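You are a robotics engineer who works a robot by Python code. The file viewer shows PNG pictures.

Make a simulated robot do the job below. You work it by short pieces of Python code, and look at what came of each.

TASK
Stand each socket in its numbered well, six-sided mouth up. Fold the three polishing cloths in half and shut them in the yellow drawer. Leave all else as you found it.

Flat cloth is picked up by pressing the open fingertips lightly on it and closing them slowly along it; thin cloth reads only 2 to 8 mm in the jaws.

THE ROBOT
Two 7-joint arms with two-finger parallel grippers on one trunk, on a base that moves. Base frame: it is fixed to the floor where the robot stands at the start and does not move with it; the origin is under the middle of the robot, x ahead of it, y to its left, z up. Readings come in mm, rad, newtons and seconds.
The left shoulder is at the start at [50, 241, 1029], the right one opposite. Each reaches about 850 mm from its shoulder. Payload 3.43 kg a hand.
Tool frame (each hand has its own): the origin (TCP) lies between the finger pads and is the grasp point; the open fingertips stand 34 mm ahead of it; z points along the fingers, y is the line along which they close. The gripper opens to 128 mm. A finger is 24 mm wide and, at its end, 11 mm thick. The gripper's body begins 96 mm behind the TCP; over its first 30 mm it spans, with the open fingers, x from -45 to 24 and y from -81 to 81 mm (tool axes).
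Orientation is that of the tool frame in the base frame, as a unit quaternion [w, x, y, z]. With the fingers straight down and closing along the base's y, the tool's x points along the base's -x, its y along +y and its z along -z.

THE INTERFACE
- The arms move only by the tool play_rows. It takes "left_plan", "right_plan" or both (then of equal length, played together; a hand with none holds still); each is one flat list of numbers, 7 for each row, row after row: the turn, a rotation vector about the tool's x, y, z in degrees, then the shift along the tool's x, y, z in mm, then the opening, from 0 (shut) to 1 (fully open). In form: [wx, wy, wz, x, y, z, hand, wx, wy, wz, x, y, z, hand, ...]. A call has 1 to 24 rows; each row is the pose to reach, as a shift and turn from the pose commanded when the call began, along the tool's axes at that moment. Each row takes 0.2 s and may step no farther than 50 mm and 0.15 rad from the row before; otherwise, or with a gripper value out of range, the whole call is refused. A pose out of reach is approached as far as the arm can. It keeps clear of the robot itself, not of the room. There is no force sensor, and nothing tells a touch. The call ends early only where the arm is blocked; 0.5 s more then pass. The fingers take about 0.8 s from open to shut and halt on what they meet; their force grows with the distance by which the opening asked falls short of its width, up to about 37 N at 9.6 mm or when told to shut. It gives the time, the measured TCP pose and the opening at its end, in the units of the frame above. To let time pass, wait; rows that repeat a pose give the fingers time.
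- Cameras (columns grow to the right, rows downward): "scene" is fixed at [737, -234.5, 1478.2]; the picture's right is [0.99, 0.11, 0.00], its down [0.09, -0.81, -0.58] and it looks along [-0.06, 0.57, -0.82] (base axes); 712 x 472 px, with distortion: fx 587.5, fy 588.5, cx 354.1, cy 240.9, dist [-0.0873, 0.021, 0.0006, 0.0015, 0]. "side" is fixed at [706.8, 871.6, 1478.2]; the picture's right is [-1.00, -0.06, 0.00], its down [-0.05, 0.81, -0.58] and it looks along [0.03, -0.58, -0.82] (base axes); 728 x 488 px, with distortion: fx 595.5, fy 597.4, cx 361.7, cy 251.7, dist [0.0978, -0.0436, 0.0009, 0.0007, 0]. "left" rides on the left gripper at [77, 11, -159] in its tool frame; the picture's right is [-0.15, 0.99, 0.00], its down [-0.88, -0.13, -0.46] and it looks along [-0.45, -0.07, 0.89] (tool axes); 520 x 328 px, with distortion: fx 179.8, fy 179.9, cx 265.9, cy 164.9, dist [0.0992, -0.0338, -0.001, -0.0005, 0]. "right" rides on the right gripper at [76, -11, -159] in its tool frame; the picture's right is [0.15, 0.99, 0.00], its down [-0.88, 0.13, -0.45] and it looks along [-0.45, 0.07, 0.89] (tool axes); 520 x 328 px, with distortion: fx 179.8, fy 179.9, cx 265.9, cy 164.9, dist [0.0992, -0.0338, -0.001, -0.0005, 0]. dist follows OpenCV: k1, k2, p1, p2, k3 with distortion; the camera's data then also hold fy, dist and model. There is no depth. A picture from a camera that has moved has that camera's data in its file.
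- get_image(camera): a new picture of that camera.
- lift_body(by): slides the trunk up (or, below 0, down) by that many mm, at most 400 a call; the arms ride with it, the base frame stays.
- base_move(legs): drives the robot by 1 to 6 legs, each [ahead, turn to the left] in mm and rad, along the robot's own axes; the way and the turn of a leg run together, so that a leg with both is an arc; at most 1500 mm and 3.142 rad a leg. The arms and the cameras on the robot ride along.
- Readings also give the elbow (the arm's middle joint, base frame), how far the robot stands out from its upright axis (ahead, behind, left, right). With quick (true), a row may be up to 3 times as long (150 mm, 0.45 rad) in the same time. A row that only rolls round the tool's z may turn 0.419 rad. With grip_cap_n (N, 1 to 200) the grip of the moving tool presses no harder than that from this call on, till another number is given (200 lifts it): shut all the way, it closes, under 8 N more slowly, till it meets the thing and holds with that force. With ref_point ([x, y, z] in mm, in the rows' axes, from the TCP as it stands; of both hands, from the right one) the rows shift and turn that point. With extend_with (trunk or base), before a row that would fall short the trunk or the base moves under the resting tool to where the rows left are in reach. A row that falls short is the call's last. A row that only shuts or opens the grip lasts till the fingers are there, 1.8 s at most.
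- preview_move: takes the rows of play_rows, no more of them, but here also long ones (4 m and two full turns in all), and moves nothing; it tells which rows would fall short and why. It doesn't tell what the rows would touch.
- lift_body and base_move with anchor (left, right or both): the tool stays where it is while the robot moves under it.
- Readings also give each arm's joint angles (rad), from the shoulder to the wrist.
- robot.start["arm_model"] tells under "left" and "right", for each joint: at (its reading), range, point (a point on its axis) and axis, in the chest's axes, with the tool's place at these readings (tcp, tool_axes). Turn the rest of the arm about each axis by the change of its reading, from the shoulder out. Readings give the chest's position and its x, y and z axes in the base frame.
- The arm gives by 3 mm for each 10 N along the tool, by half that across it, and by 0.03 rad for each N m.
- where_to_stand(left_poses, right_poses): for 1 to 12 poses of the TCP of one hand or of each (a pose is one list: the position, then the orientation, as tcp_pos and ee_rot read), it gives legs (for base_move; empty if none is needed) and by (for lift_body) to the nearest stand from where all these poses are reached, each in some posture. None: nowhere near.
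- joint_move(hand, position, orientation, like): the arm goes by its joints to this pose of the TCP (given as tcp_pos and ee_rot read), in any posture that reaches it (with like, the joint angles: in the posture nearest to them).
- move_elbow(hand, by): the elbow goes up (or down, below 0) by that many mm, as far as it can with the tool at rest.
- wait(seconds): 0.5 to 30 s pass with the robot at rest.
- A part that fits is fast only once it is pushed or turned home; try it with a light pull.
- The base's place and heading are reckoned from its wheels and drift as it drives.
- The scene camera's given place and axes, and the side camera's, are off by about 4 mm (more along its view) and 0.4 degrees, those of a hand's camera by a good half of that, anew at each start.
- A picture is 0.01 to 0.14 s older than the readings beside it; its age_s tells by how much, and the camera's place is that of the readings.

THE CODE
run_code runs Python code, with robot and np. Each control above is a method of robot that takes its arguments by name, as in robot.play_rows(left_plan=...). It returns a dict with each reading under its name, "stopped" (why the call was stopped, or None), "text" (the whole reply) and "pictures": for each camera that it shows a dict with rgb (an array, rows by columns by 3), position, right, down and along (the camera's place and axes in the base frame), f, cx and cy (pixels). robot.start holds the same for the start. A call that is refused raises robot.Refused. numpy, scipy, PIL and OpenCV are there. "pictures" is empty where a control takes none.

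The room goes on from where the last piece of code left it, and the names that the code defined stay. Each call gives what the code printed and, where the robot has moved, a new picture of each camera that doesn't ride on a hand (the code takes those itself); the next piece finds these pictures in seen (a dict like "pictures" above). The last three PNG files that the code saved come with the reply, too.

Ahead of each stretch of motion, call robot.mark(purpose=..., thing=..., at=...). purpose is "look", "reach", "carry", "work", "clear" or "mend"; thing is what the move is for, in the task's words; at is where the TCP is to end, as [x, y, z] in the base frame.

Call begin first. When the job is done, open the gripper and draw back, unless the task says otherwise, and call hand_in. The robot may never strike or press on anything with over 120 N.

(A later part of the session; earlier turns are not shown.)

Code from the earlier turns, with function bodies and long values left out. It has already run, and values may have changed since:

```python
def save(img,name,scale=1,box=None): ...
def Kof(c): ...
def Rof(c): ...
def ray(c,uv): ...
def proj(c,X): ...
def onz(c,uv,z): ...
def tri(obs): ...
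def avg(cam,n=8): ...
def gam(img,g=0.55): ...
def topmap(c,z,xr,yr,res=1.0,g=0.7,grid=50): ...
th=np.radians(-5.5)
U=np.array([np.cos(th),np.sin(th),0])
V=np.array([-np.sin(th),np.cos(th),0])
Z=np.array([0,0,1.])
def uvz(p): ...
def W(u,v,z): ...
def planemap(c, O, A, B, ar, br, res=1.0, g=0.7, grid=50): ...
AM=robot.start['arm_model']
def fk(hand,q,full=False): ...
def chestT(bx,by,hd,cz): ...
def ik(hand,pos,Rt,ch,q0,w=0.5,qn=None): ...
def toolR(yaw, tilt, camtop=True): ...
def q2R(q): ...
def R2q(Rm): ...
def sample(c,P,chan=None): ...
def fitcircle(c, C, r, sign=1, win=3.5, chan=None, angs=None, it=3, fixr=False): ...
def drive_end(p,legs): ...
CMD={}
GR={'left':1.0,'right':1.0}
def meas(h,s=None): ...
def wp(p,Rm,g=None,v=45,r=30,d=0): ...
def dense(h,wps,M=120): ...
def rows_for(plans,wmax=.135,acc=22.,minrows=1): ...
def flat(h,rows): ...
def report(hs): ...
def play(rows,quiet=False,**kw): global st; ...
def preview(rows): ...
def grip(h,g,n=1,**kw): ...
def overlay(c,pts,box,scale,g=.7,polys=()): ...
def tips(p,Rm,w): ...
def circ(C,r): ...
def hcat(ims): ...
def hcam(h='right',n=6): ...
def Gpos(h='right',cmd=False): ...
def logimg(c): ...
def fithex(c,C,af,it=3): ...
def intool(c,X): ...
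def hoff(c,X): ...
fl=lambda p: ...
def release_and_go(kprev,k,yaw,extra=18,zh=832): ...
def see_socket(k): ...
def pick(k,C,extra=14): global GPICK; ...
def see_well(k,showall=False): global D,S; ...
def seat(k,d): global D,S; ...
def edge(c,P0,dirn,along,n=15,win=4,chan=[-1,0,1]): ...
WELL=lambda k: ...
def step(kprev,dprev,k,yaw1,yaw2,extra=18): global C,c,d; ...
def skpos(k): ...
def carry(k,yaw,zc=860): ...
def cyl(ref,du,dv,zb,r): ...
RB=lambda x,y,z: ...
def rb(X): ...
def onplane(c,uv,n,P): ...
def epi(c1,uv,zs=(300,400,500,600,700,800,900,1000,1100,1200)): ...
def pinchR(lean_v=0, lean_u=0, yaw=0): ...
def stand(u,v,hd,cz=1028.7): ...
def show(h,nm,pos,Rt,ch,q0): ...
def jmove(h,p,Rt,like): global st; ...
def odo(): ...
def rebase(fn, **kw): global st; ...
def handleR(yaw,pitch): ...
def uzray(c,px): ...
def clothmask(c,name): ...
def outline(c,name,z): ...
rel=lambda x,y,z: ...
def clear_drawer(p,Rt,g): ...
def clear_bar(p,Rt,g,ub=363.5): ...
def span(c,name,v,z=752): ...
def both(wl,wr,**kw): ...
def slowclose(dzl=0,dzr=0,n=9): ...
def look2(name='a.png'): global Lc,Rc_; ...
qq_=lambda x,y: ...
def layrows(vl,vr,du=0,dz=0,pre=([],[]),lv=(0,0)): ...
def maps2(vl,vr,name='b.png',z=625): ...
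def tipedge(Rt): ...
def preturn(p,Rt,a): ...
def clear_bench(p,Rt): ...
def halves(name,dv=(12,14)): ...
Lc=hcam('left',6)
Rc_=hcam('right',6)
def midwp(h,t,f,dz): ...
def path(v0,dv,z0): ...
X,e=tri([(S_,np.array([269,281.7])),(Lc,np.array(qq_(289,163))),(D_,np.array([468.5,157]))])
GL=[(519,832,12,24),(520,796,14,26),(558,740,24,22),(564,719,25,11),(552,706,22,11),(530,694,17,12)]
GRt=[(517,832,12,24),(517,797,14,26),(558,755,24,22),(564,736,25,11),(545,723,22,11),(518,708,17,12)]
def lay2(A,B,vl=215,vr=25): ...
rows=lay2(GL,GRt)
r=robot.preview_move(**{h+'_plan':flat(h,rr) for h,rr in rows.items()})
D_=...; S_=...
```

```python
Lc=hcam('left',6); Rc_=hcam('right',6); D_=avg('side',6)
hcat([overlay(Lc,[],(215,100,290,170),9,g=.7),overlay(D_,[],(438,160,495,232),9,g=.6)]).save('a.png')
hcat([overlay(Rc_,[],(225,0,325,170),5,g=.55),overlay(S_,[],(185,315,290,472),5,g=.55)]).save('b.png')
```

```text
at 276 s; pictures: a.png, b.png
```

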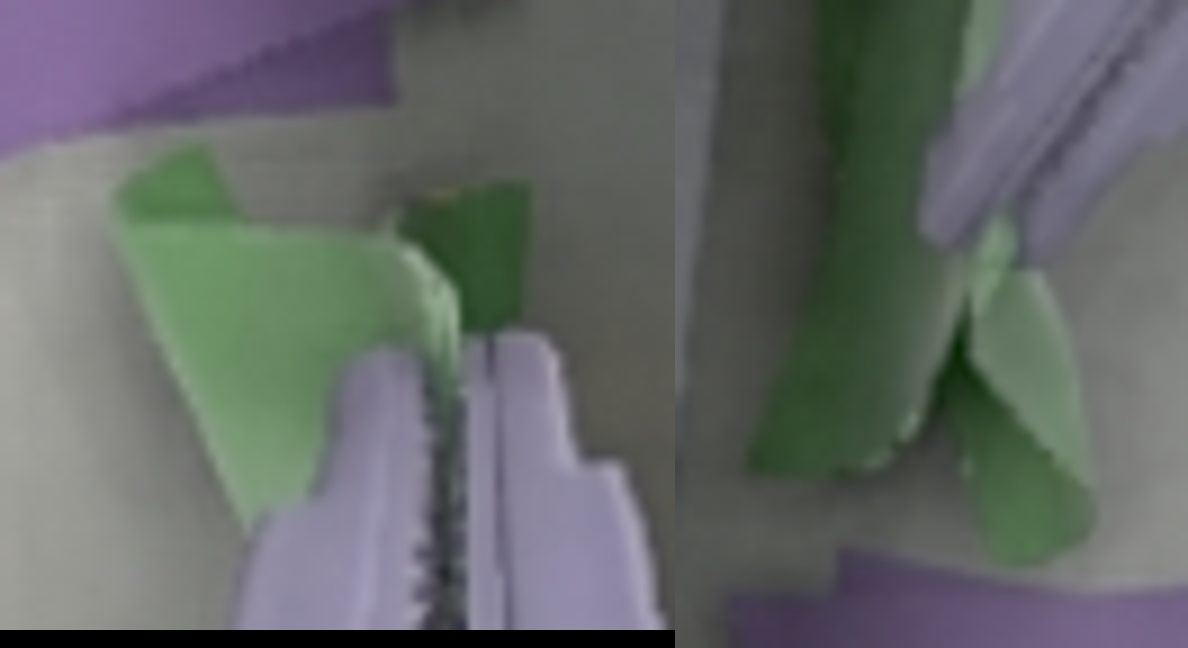

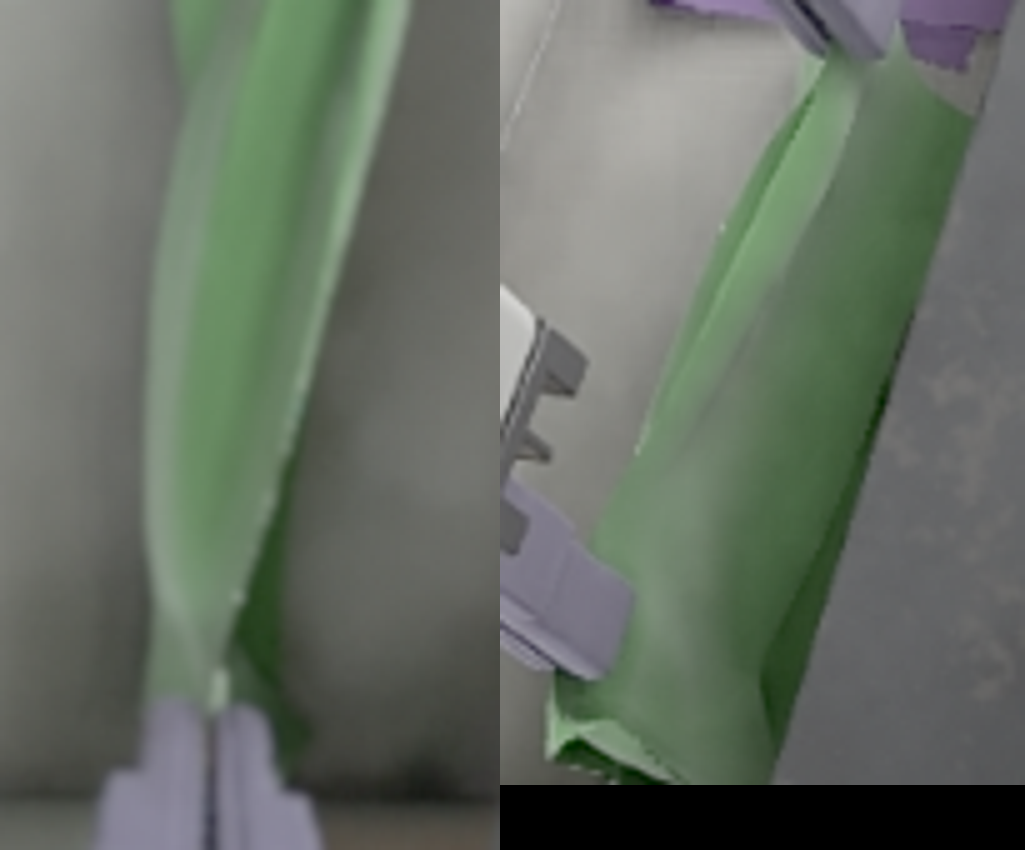

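```python
A=[(533,722,19,14),(550,739,23,12),(568,739,26,8)]
B=[(524,736,19,14),(544,753,23,12),(562,753,26,8)]
rows=lay2(A,B)
robot.mark(purpose='mend',thing='green polishing cloth',at=rows['left'][-1][0].tolist())
play(rows)
look2(); maps2(215,25)
S_=avg('scene',4); D_=avg('side',4)
hcat([overlay(S_,[],(160,280,320,472),4,g=.6),overlay(D_,[],(420,80,560,250),4,g=.6)]).save('c.png')
```

```text
7 rows
t=277.8 left tcp uvz [553.32 214.22 769.6 ] err [ 0.22 -0.78  0.04] rot err mrad [ 0.3 -7.7 -1.1] w 3.2 q [ 1.81 -0.19 -2.04  1.88  1.3  -1.32  0.81] elbow [ 590.  427. 1139.] cz 1074.8
t=277.8 right tcp uvz [547.75  23.71 784.3 ] err [ 0.65 -1.29  2.24] rot err mrad [-1.9  4.1 -1.8] w 2.2 q [ 1.37  1.23 -1.68  2.38 -2.22  1.16 -0.53] elbow [ 251. -200. 1048.] cz 1074.8
at 278 s; pictures: scene, side, a.png, b.png, c.png
```

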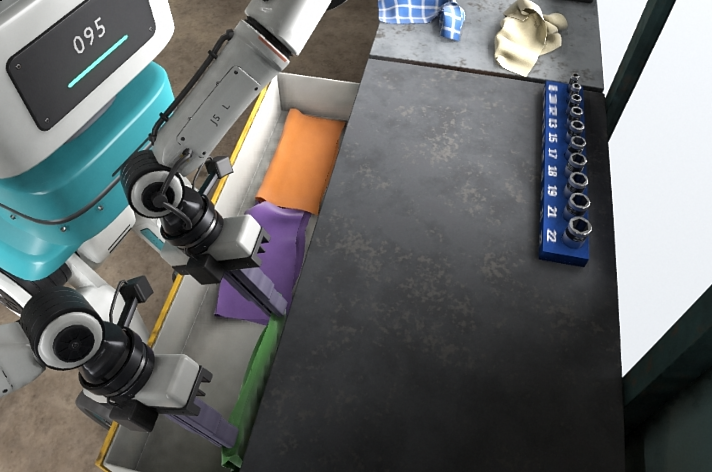

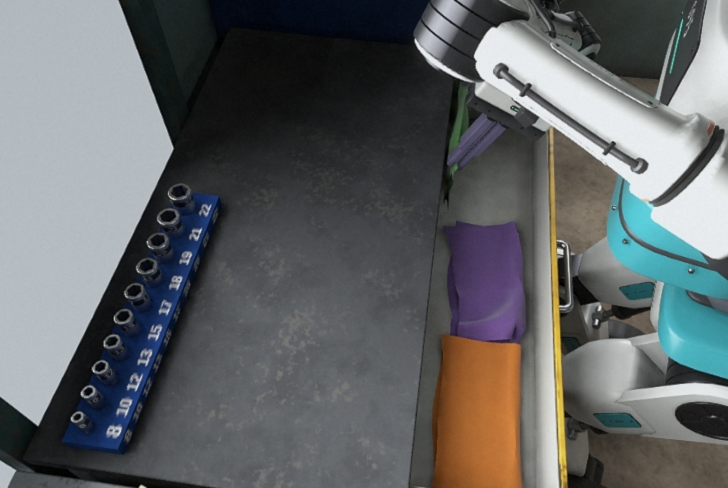

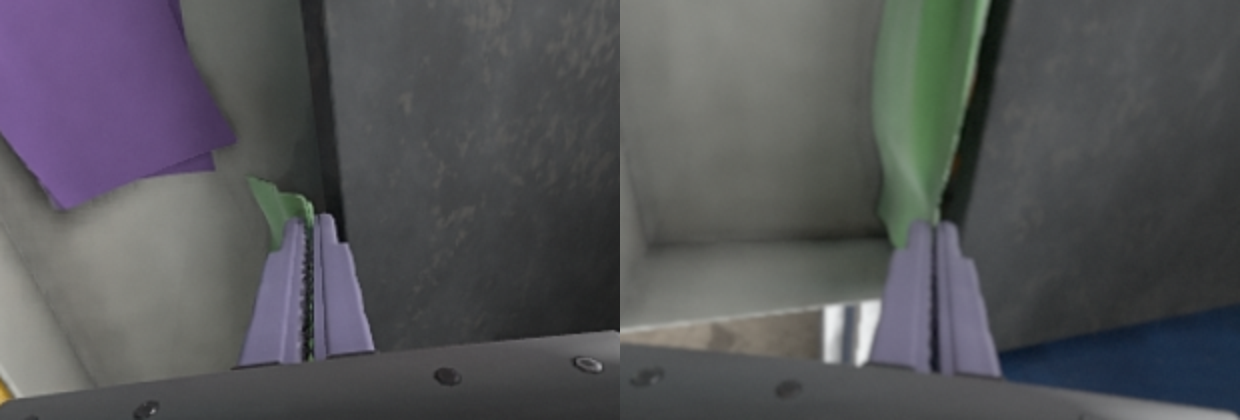

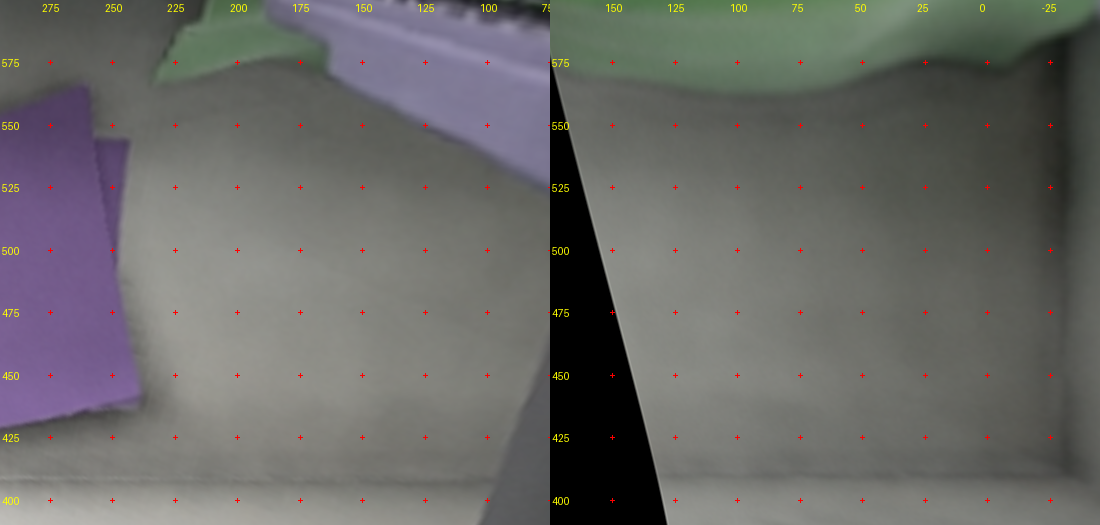

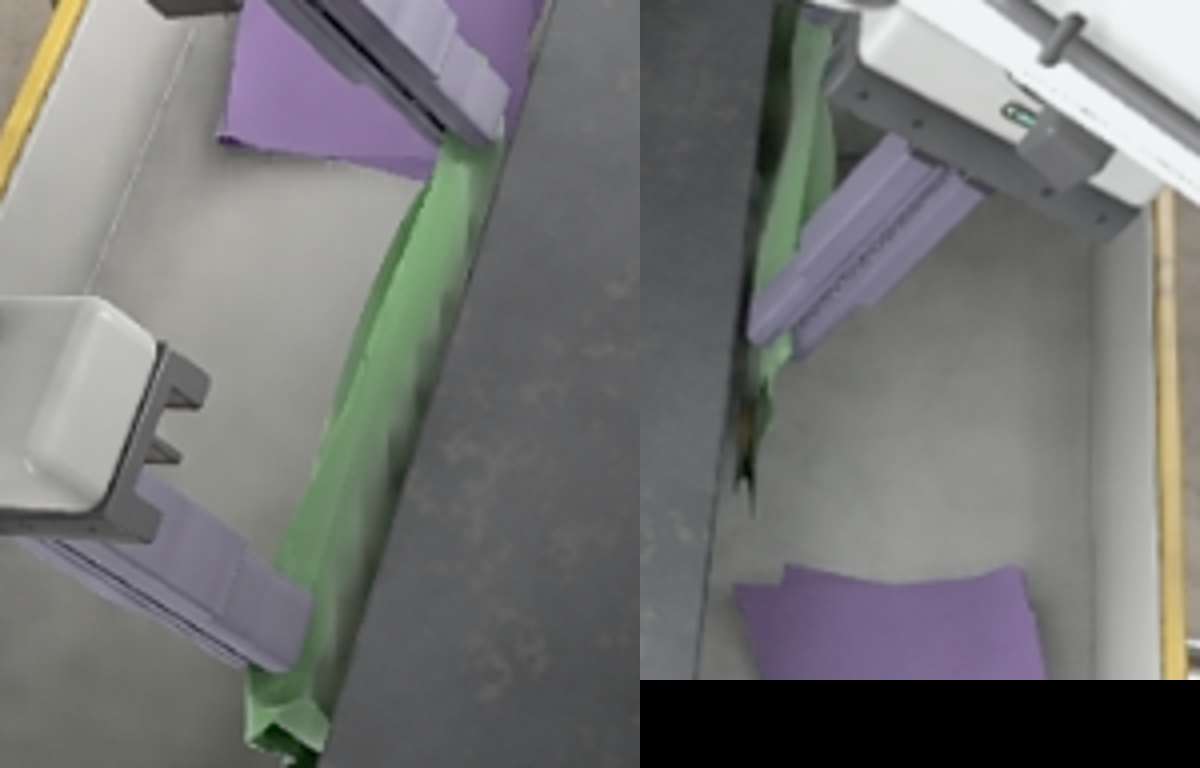

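```python
X,e=tri([(Lc,np.array(qq_(249,178))),(D_,np.array([447.6,208.0]))]); print('near left corner',uvz(X),e)
zt=739-(uvz(X)[2]-622); print('left tips at touch',zt)
dz=float(np.clip(zt-727,-8,4))
A=[(563,727+dz,25,7),(546,719+dz,23,9),(526,710+dz,19,11),(503,695+dz*.7,15,11)]
B=[(558,739,25,7),(542,730,23,9),(523,720,19,11),(500,703,15,11)]
rows=lay2(A,B)
robot.mark(purpose='work',thing='green polishing cloth',at=rows['left'][-1][0].tolist())
play(rows)
look2(); maps2(215,25)
S_=avg('scene',4); D_=avg('side',4)
hcat([overlay(S_,[],(140,280,300,472),4,g=.6),overlay(D_,[],(420,80,560,250),4,g=.6)]).save('c.png')
```

```text
near left corner [569.47 232.51 640.42] [array([3.1, 0.9]), array([2.1, 1.7])]
left tips at touch 720.5813615703637
10 rows
t=280.8 left tcp uvz [494.96 214.13 723.6 ] err [ 0.76 -0.87  0.25] rot err mrad [-6.2 -3.5  1. ] w 3.2 q [ 1.7  -0.21 -2.05  1.87  1.33 -1.24  0.83] elbow [ 592.  422. 1101.] cz 1072.1
t=280.8 right tcp uvz [491.81  23.55 737.5 ] err [ 0.61 -1.45  3.16] rot err mrad [ 4.6  6.  -1.9] w 2.2 q [ 1.35  1.24 -1.78  2.38 -2.15  1.19 -0.56] elbow [ 246. -200. 1042.] cz 1072.1
at 281 s; pictures: scene, side, a.png, b.png, c.png
```

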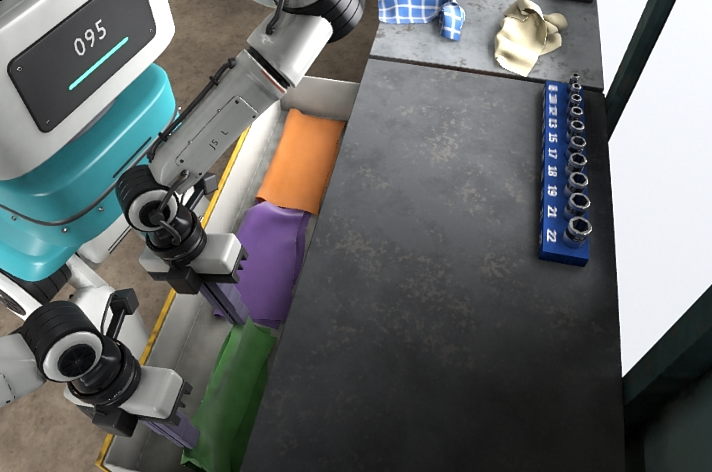

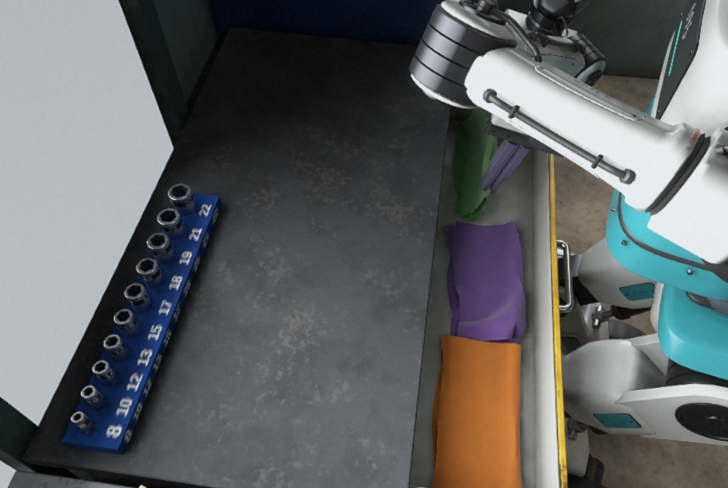

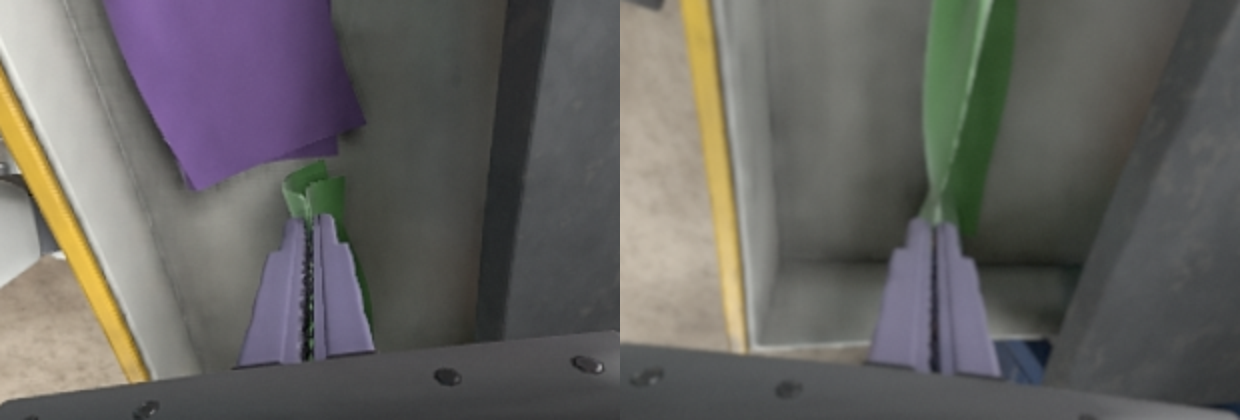

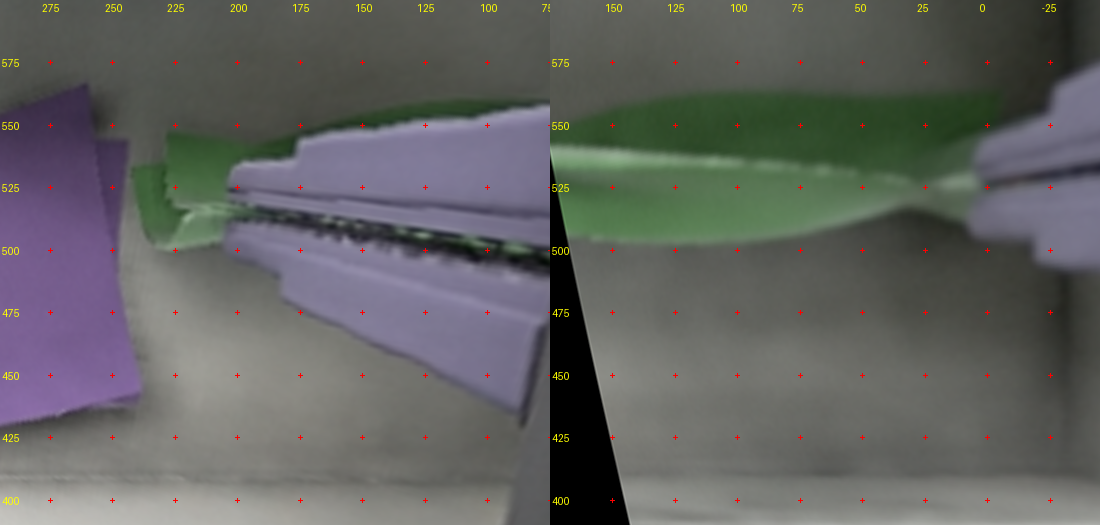

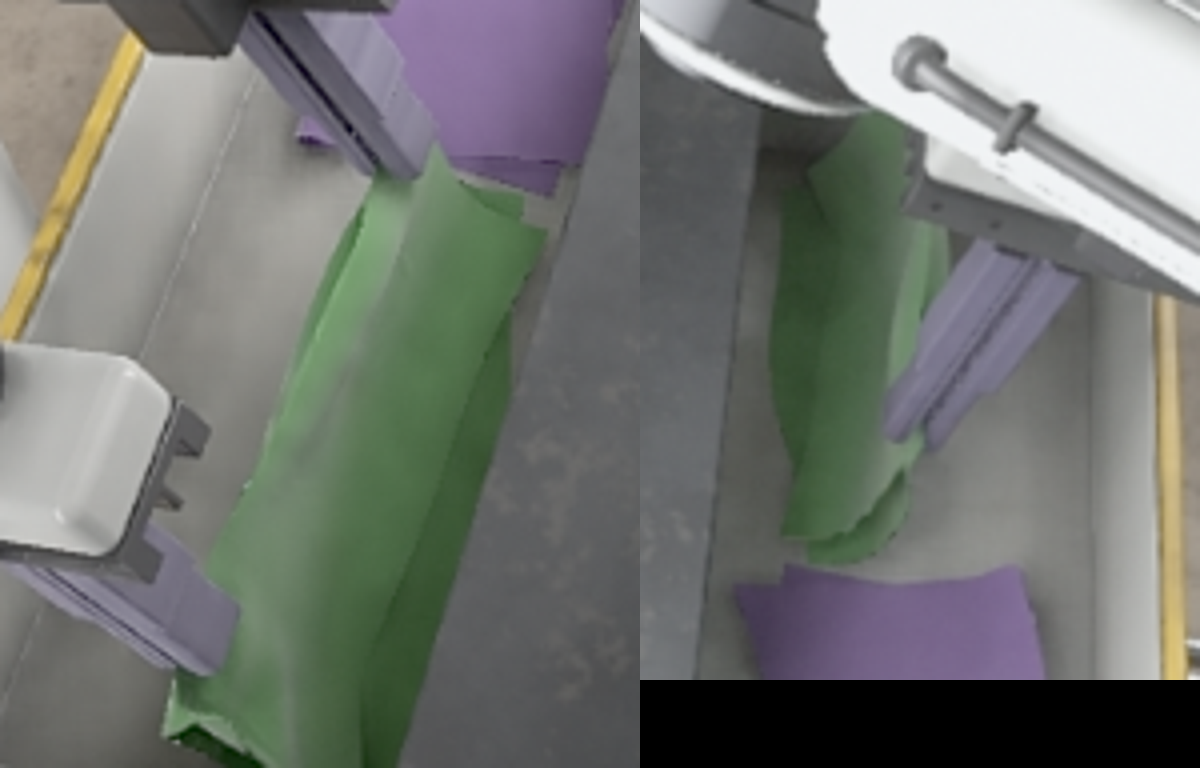

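```python
sd=lambda x,y:np.array([420+(x-640)/4-.5,80+y/4-.5]); sc=lambda x,y:np.array([140+x/4-.5,280+y/4-.5])
print('lower right (side)',uvz(onz(D_,np.array([sd(780,190)]),622)),'lower left',uvz(onz(D_,np.array([sd(806,548)]),622)),'top left',uvz(onz(D_,np.array([sd(783,535)]),624)))
print('scene: lower left',uvz(onz(S_,np.array([sc(523,198)]),622)),'top left',uvz(onz(S_,np.array([sc(545,229)]),624)))
for z in (625,640,655,670):
    print(z,'side',uvz(onz(D_,np.array([sd(805,450),sd(818,380),sd(822,330),sd(830,230),sd(806,175)]),z))[:,:2].round().tolist())
    print(z,'scene',uvz(onz(S_,np.array([sc(485,352),sc(445,450),sc(415,540),sc(362,690),sc(360,766)]),z))[:,:2].round().tolist())
```

```text
lower right (side) [574.92  -2.49 622.  ] lower left [546.89 229.96 622.  ] top left [557.91 225.59 624.  ]
scene: lower left [536.72 231.79 622.  ] top left [549.72 219.41 624.  ]
625 side [[551.0, 174.0], [548.0, 128.0], [548.0, 95.0], [548.0, 26.0], [563.0, -12.0]]
625 scene [[541.0, 163.0], [538.0, 122.0], [537.0, 86.0], [535.0, 29.0], [542.0, 3.0]]
640 side [[552.0, 187.0], [549.0, 143.0], [549.0, 110.0], [549.0, 42.0], [564.0, 5.0]]
640 scene [[545.0, 158.0], [542.0, 117.0], [541.0, 82.0], [539.0, 26.0], [546.0, 0.0]]
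655 side [[554.0, 200.0], [550.0, 157.0], [551.0, 125.0], [551.0, 58.0], [565.0, 21.0]]
655 scene [[549.0, 152.0], [545.0, 112.0], [545.0, 77.0], [542.0, 22.0], [550.0, -2.0]]
670 side [[555.0, 214.0], [552.0, 171.0], [552.0, 140.0], [552.0, 74.0], [566.0, 38.0]]
670 scene [[553.0, 146.0], [549.0, 107.0], [549.0, 73.0], [546.0, 19.0], [553.0, -5.0]]
at 281 s; pictures: none, as the robot has not moved
```

```python
A=[(505,695,16,8),(511,696,17,7)]
B=[(509,716,17,8),(526,720,20,7)]
rows=lay2(A,B,vl=214,vr=27)
robot.mark(purpose='work',thing='green polishing cloth',at=rows['right'][-1][0].tolist())
play(rows)
look2(); maps2(215,25)
S_=avg('scene',4); D_=avg('side',4)
hcat([overlay(S_,[],(140,280,300,472),4,g=.6),overlay(D_,[],(420,80,560,250),4,g=.6)]).save('c.png')
```

```text
5 rows
t=282.2 left tcp uvz [501.38 213.14 728.4 ] err [ 0.32 -0.86 -0.11] rot err mrad [ 1.  -3.4  1.7] w 3.2 q [ 1.71 -0.22 -2.05  1.87  1.33 -1.26  0.83] elbow [ 591.  419. 1105.] cz 1072.1
t=282.2 right tcp uvz [514.96  25.17 753.  ] err [ 0.59 -1.83  2.55] rot err mrad [-5.2  7.8 -2.7] w 2.2 q [ 1.35  1.23 -1.75  2.39 -2.21  1.18 -0.53] elbow [ 249. -200. 1043.] cz 1072.1
at 282 s; pictures: scene, side, a.png, b.png, c.png
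```

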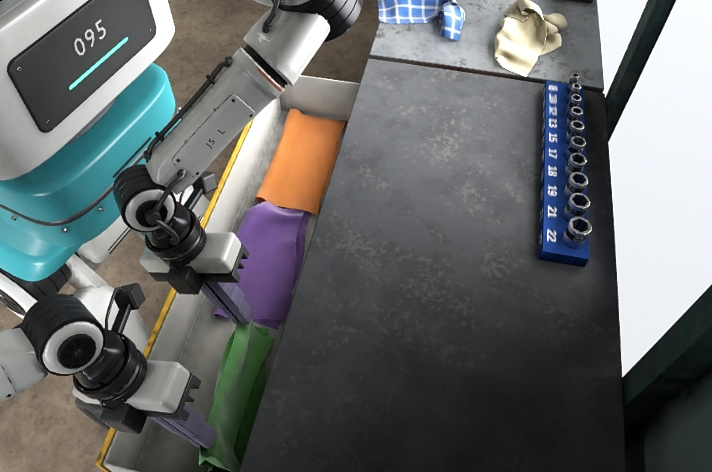

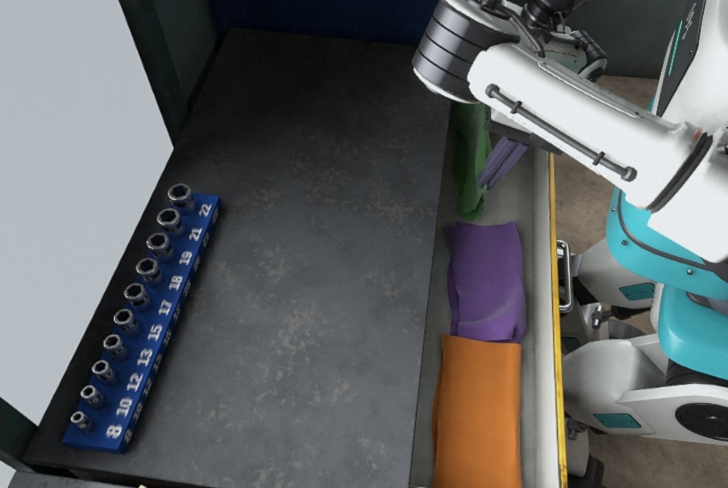

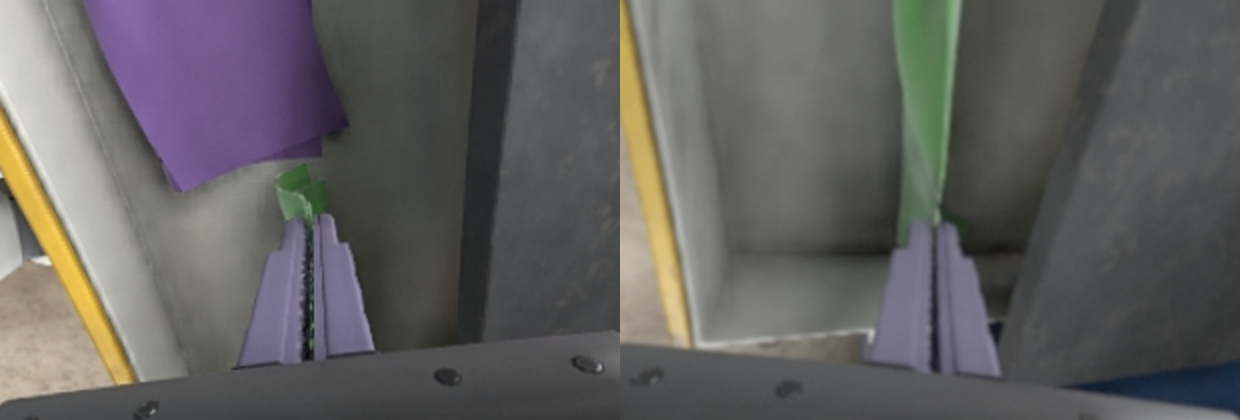

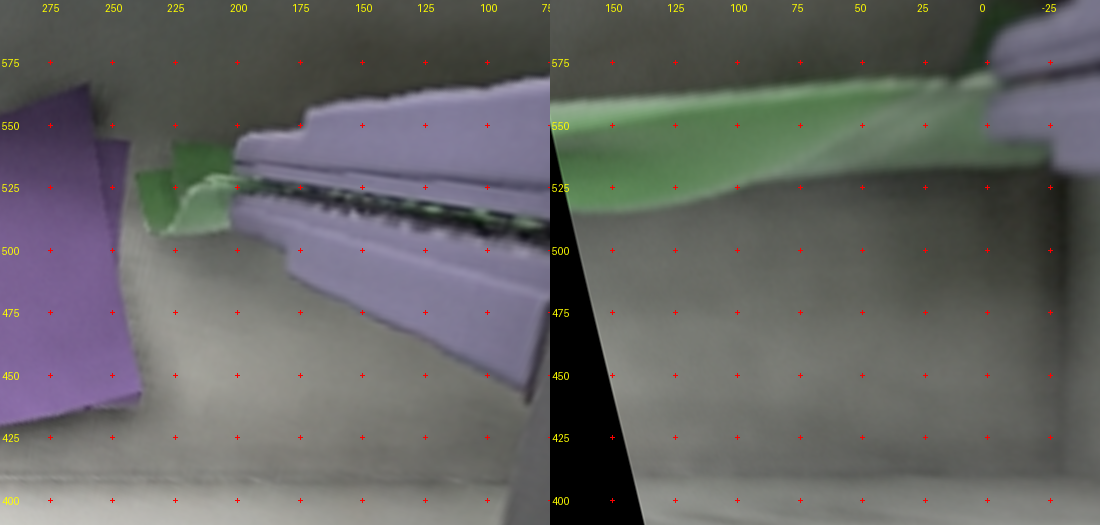

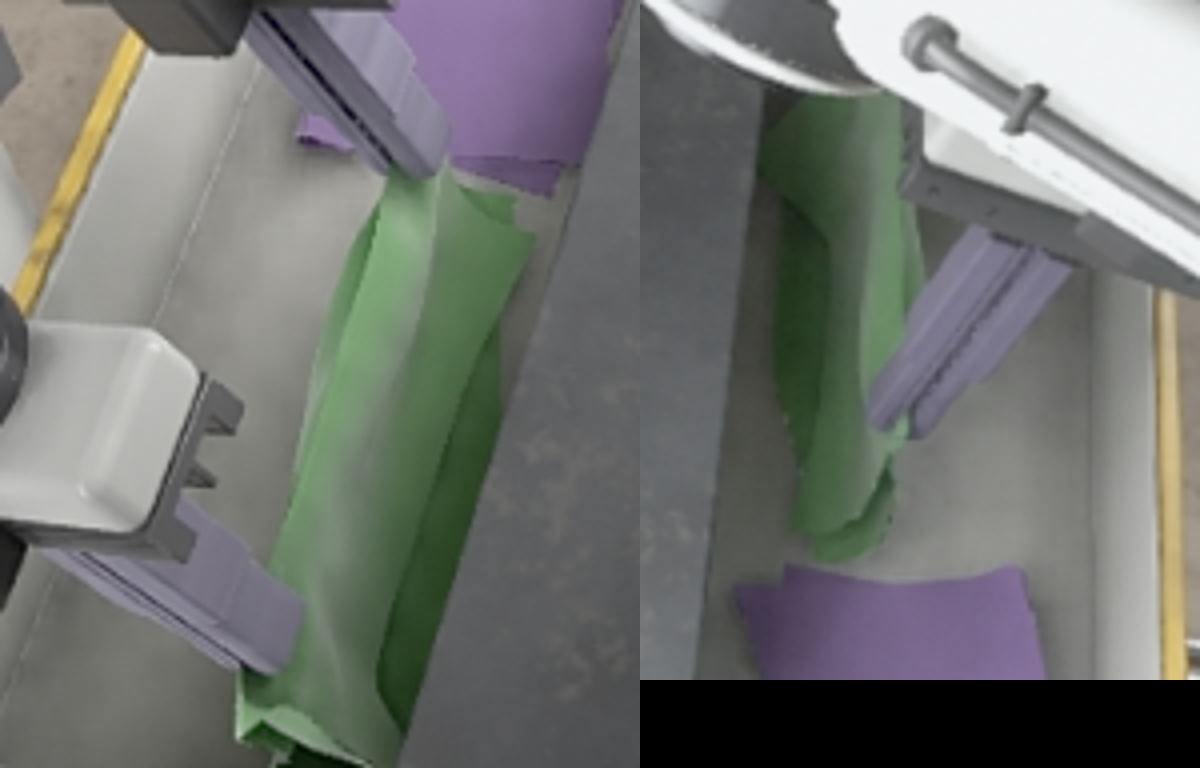

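```python
A=[(505,688,15,10),(490,675,12,11),(472,658,9,12),(458,641,6,10),(452,634,5,7)]
B=[(519,703,17,10),(501,686,13,11),(480,665,9,12),(462,644,6,10),(454,634,5,7)]
rows=lay2(A,B,vl=215,vr=25)
robot.mark(purpose='work',thing='green polishing cloth',at=rows['left'][-1][0].tolist())
play(rows)
look2(); maps2(215,25)
S_=avg('scene',4); D_=avg('side',4)
hcat([overlay(S_,[],(140,280,300,472),4,g=.6),overlay(D_,[],(420,80,560,250),4,g=.6)]).save('c.png')
```

```text
12 rows
t=285.1 left tcp uvz [449.61 214.48 667.6 ] err [ 0.58 -0.52 -0.27] rot err mrad [ 1.  -6.3  1.2] w 3.2 q [ 1.48 -0.2  -2.08  1.8   1.29 -1.18  0.77] elbow [ 594.  425. 1038.] cz 1073.5
t=285.1 right tcp uvz [451.23  23.46 669.2 ] err [ 0.19 -1.54  2.83] rot err mrad [-1.1  5.2 -1.8] w 2.2 q [ 1.23  1.17 -1.87  2.27 -2.18  1.16 -0.57] elbow [ 262. -195. 1021.] cz 1073.5
at 285 s; pictures: scene, side, a.png, b.png, c.png
```

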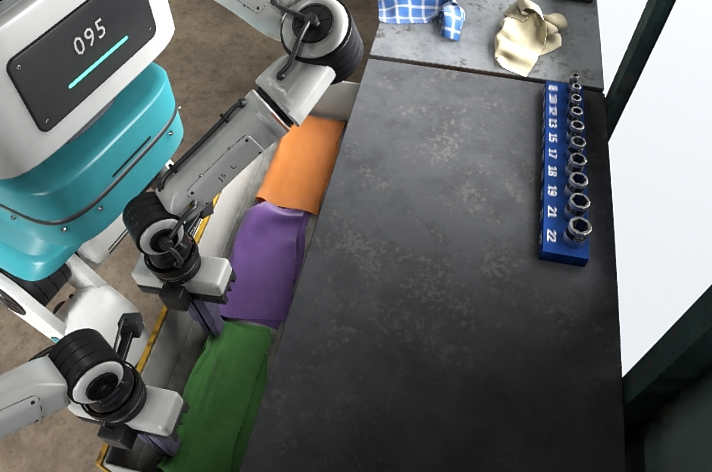

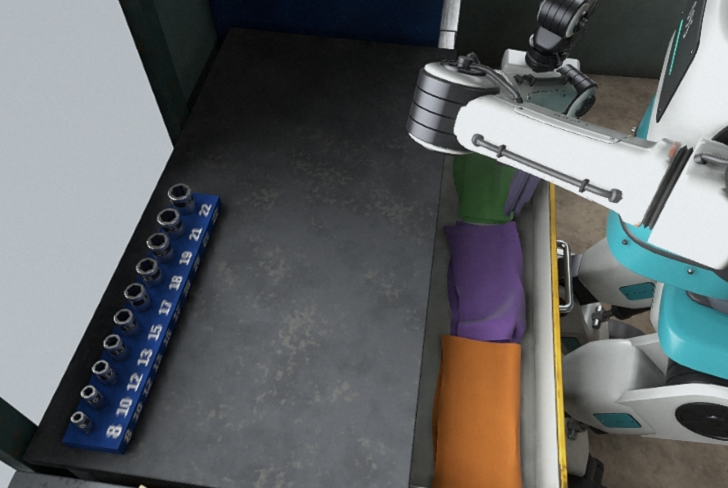

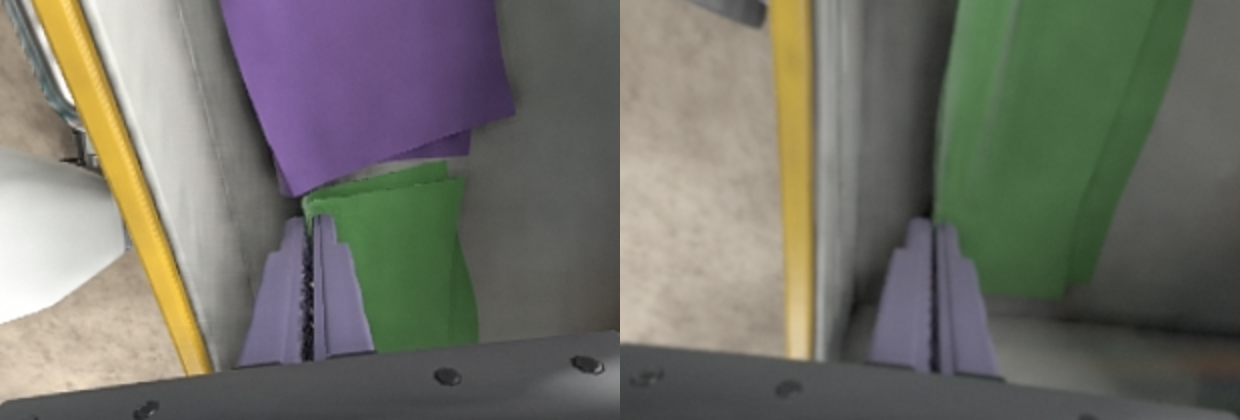

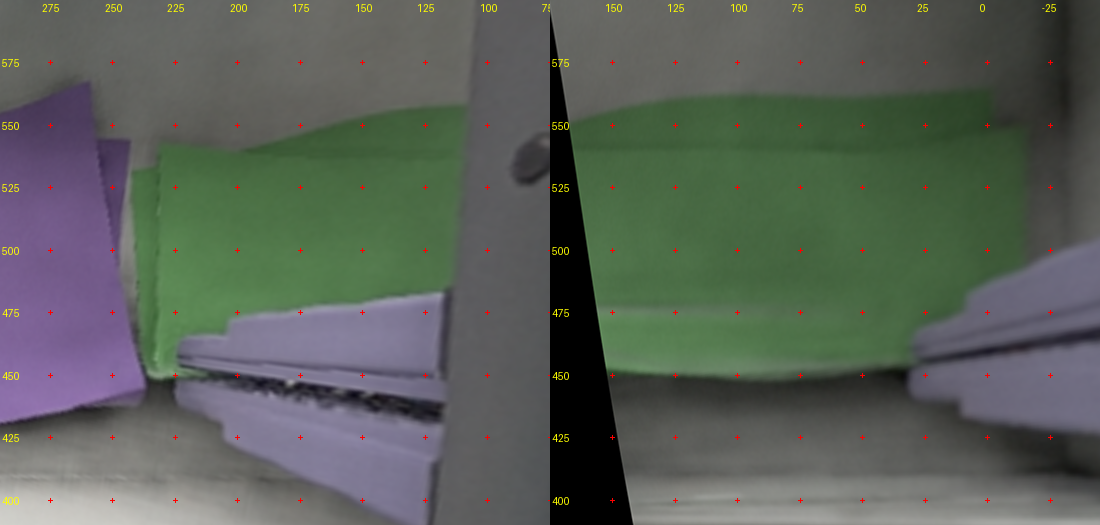

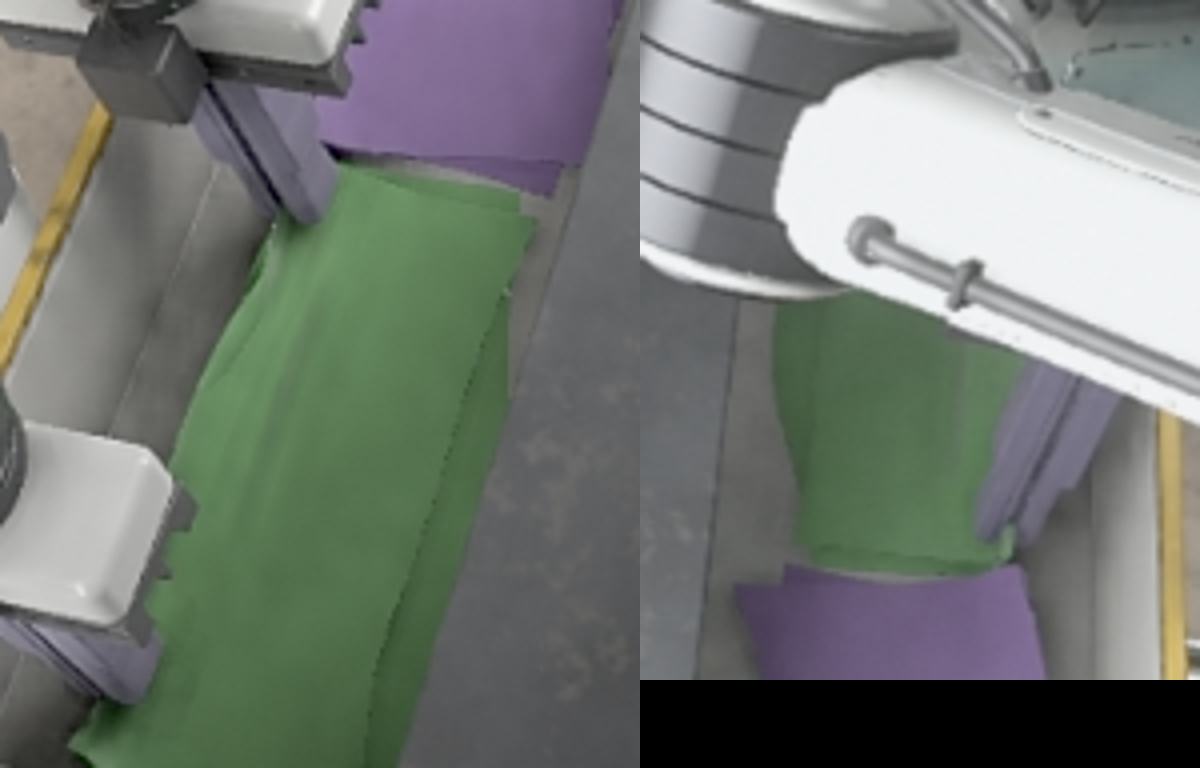

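```python
B_=np.stack([U,V,Z]); print((B_@handleR(28,22)).round(2)); print((B_@pinchR()).round(2))
print(AM['left']['range'])
o=odo(); legs=[[-225,float(th-o[2])]]; e=drive_end(o,legs); print(legs,uvz([e[0],e[1],0]))
ch=chestT(e[0],e[1],e[2],1073)
def hR(yaw,pitch): return pinchR(0,-(90-pitch),-yaw)
print((B_@hR(28,22)).round(2))
q=[1.48,-0.2,-2.08,1.8,1.29,-1.18,0.77]
for yaw,pitch in ((28,22),(35,30),(40,35)):
    q1=q
    for nm,p,R_ in (('up',W(275,340,830),hR(20,75)),('mid',W(300,380,760),hR(35,50)),('pre',W(320,385,675),hR(yaw,pitch)),('grip',W(363.5,355,647.5),hR(yaw,pitch)),('half',W(480,355,647.5),hR(yaw,pitch)),('shut',W(593.5,355,647.5),hR(yaw,pitch))):
        q1=show('left',f'{yaw},{pitch} '+nm,p,R_,ch,q1)
    print('clear',clear_bench(W(593.5,355,647.5),hR(yaw,pitch)))
```

```text
[[ 0.44  0.37  0.82]
 [ 0.88  0.   -0.47]
 [-0.18  0.93 -0.33]]
[[ 0.  1.  0.]
 [ 1. -0.  0.]
 [ 0.  0. -1.]]
[[-1.15192, 2.96706], [-0.40143, 2.56563], [-2.56563, 2.56563], [0.03491, 2.51327], [-2.86234, 2.86234], [-2.00713, 2.00713], [-3.00197, 3.00197]]
[[-225, 0.24688284485399267]] [ -6.76 379.55   0.  ]
[[ 0.47  0.33  0.82]
 [ 0.88 -0.18 -0.44]
 [ 0.    0.93 -0.37]]
left 28,22 up [ 1.85  0.05 -1.8   2.2   1.41 -1.29  0.26] 0.0 elbow [ 343.  616. 1155.] wrist(chest) [224. -19. -15.]
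left 28,22 mid [ 1.63  0.21 -2.24  2.46  0.35 -1.34  0.41] 0.0 elbow [ 350.  671. 1078.] wrist(chest) [ 183.   87. -132.]
left 28,22 pre [ 1.12  0.17 -2.54  2.07 -0.52 -1.68  0.6 ] 0.0 elbow [312. 663. 923.] wrist(chest) [ 134.  108. -310.]
left 28,22 grip [ 1.11  0.12 -2.48  1.87 -0.46 -1.52  0.65] 0.0 elbow [314. 645. 922.] wrist(chest) [ 177.   78. -337.]
left 28,22 half [ 1.25  0.15 -2.42  1.63 -0.4  -1.17  0.74] 0.0 elbow [331. 653. 960.] wrist(chest) [ 294.   78. -337.]
left 28,22 shut [ 1.27  0.1  -2.39  1.25 -0.42 -0.82  0.87] 0.0 elbow [335. 637. 968.] wrist(chest) [ 407.   78. -337.]
clear -53.536723956537685
left 35,30 up [ 1.85  0.05 -1.8   2.2   1.41 -1.29  0.26] 0.0 elbow [ 343.  616. 1155.] wrist(chest) [224. -19. -15.]
left 35,30 mid [ 1.63  0.21 -2.24  2.46  0.35 -1.34  0.41] 0.0 elbow [ 350.  671. 1078.] wrist(chest) [ 183.   87. -132.]
left 35,30 pre [ 1.2   0.3  -2.48  2.16 -0.46 -1.43  0.49] 0.1 elbow [317. 700. 949.] wrist(chest) [ 159.  123. -280.]
left 35,30 grip [ 1.19  0.23 -2.42  1.96 -0.4  -1.28  0.53] 0.0 elbow [321. 678. 946.] wrist(chest) [ 203.   93. -307.]
left 35,30 half [ 1.31  0.24 -2.36  1.69 -0.35 -0.92  0.61] 0.0 elbow [334. 681. 981.] wrist(chest) [ 319.   93. -307.]
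left 35,30 shut [ 1.32  0.18 -2.3   1.28 -0.38 -0.56  0.71] 0.0 elbow [338. 660. 983.] wrist(chest) [ 433.   93. -307.]
clear -54.06662639485512
left 40,35 up [ 1.85  0.05 -1.8   2.2   1.41 -1.29  0.26] 0.0 elbow [ 343.  616. 1155.] wrist(chest) [224. -19. -15.]
left 40,35 mid [ 1.63  0.21 -2.24  2.46  0.35 -1.34  0.41] 0.0 elbow [ 350.  671. 1078.] wrist(chest) [ 183.   87. -132.]
left 40,35 pre [ 1.33  0.27 -2.53  2.2  -0.36 -1.31  0.52] 0.0 elbow [333. 692. 986.] wrist(chest) [ 179.  130. -263.]
left 40,35 grip [ 1.32  0.2  -2.48  1.99 -0.31 -1.15  0.55] 0.0 elbow [336. 670. 981.] wrist(chest) [ 222.  100. -290.]
left 40,35 half [ 1.42  0.22 -2.43  1.7  -0.29 -0.78  0.63] 0.0 elbow [ 343.  674. 1012.] wrist(chest) [ 339.  100. -290.]
left 40,35 shut [ 1.39  0.17 -2.35  1.27 -0.34 -0.4   0.7 ] 0.0 elbow [ 343.  658. 1002.] wrist(chest) [ 452.  100. -290.]
clear -53.245316537827875
at 285 s; pictures: none, as the robot has not moved
```

```python
rows={}
for h in ('left','right'):
    p,R_=CMD[h]; rows[h]=[(p+Z*dz+U*du,R_,g) for dz,du,g in ((2,0,.10),(4,1,.19),(6,1,.19),(12,0,.2))]
CM0=dict(CMD); G0=dict(GR)
for h in rows: CMD[h]=rows[h][-1][:2]; GR[h]=.2
r2=both([wp(W(448,216,690),pinchR(0,-5),g=.22,v=28,d=34),wp(W(470,225,745),pinchR(2,-6),g=.2,v=45,d=34),wp(W(505,250,785),pinchR(6,-10),g=.1,v=45,d=34)],
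        [wp(W(450,26,690),pinchR(0,-5),g=.22,v=28,d=34),wp(W(462,27,745),pinchR(0,-3),g=.35,v=45,d=34),wp(W(470,28,800),pinchR(0,0),g=1.,v=45,d=34)])
CMD.update(CM0); GR.update(G0)
for h in rows: rows[h]+=r2[h]
print([(uvz(p+34*R_[:,2]).round().tolist(),round(g,2)) for p,R_,g in rows['right']])
robot.mark(purpose='clear',thing='green polishing cloth',at=rows['left'][-1][0].tolist())
play(rows)
look2(); maps2(215,60)
S_=avg('scene',4); D_=avg('side',4)
hcat([overlay(S_,[],(140,280,300,472),4,g=.6),overlay(D_,[],(420,80,560,250),4,g=.6)]).save('c.png')
```

```text
[([454.0, 25.0, 634.0], 0.1), ([455.0, 25.0, 636.0], 0.19), ([455.0, 25.0, 638.0], 0.19), ([454.0, 25.0, 644.0], 0.2), ([453.0, 25.0, 658.0], 0.21), ([452.0, 26.0, 685.0], 0.22), ([456.0, 26.0, 717.0], 0.28), ([464.0, 27.0, 758.0], 0.5), ([468.0, 28.0, 789.0], 0.86), ([470.0, 28.0, 800.0], 1.0)]
10 rows
t=287.9 left tcp uvz [498.91 253.39 818.7 ] err [-0.22 -0.17  0.4 ] rot err mrad [-6.3 -9.4 -5.8] w 18.4 q [ 1.79  0.11 -1.81  2.16  1.42 -1.31  0.73] elbow [ 622.  514. 1137.] cz 1074.2
t=287.9 right tcp uvz [470.31  26.7  837.5 ] err [ 0.31 -1.3   3.5 ] rot err mrad [-4.3 -1.2 -1.6] w 127.8 q [ 1.6   1.18 -1.6   2.34 -1.57  1.56 -0.66] elbow [ 271. -198. 1077.] cz 1074.2
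at 288 s; pictures: scene, side, a.png, b.png, c.png
```

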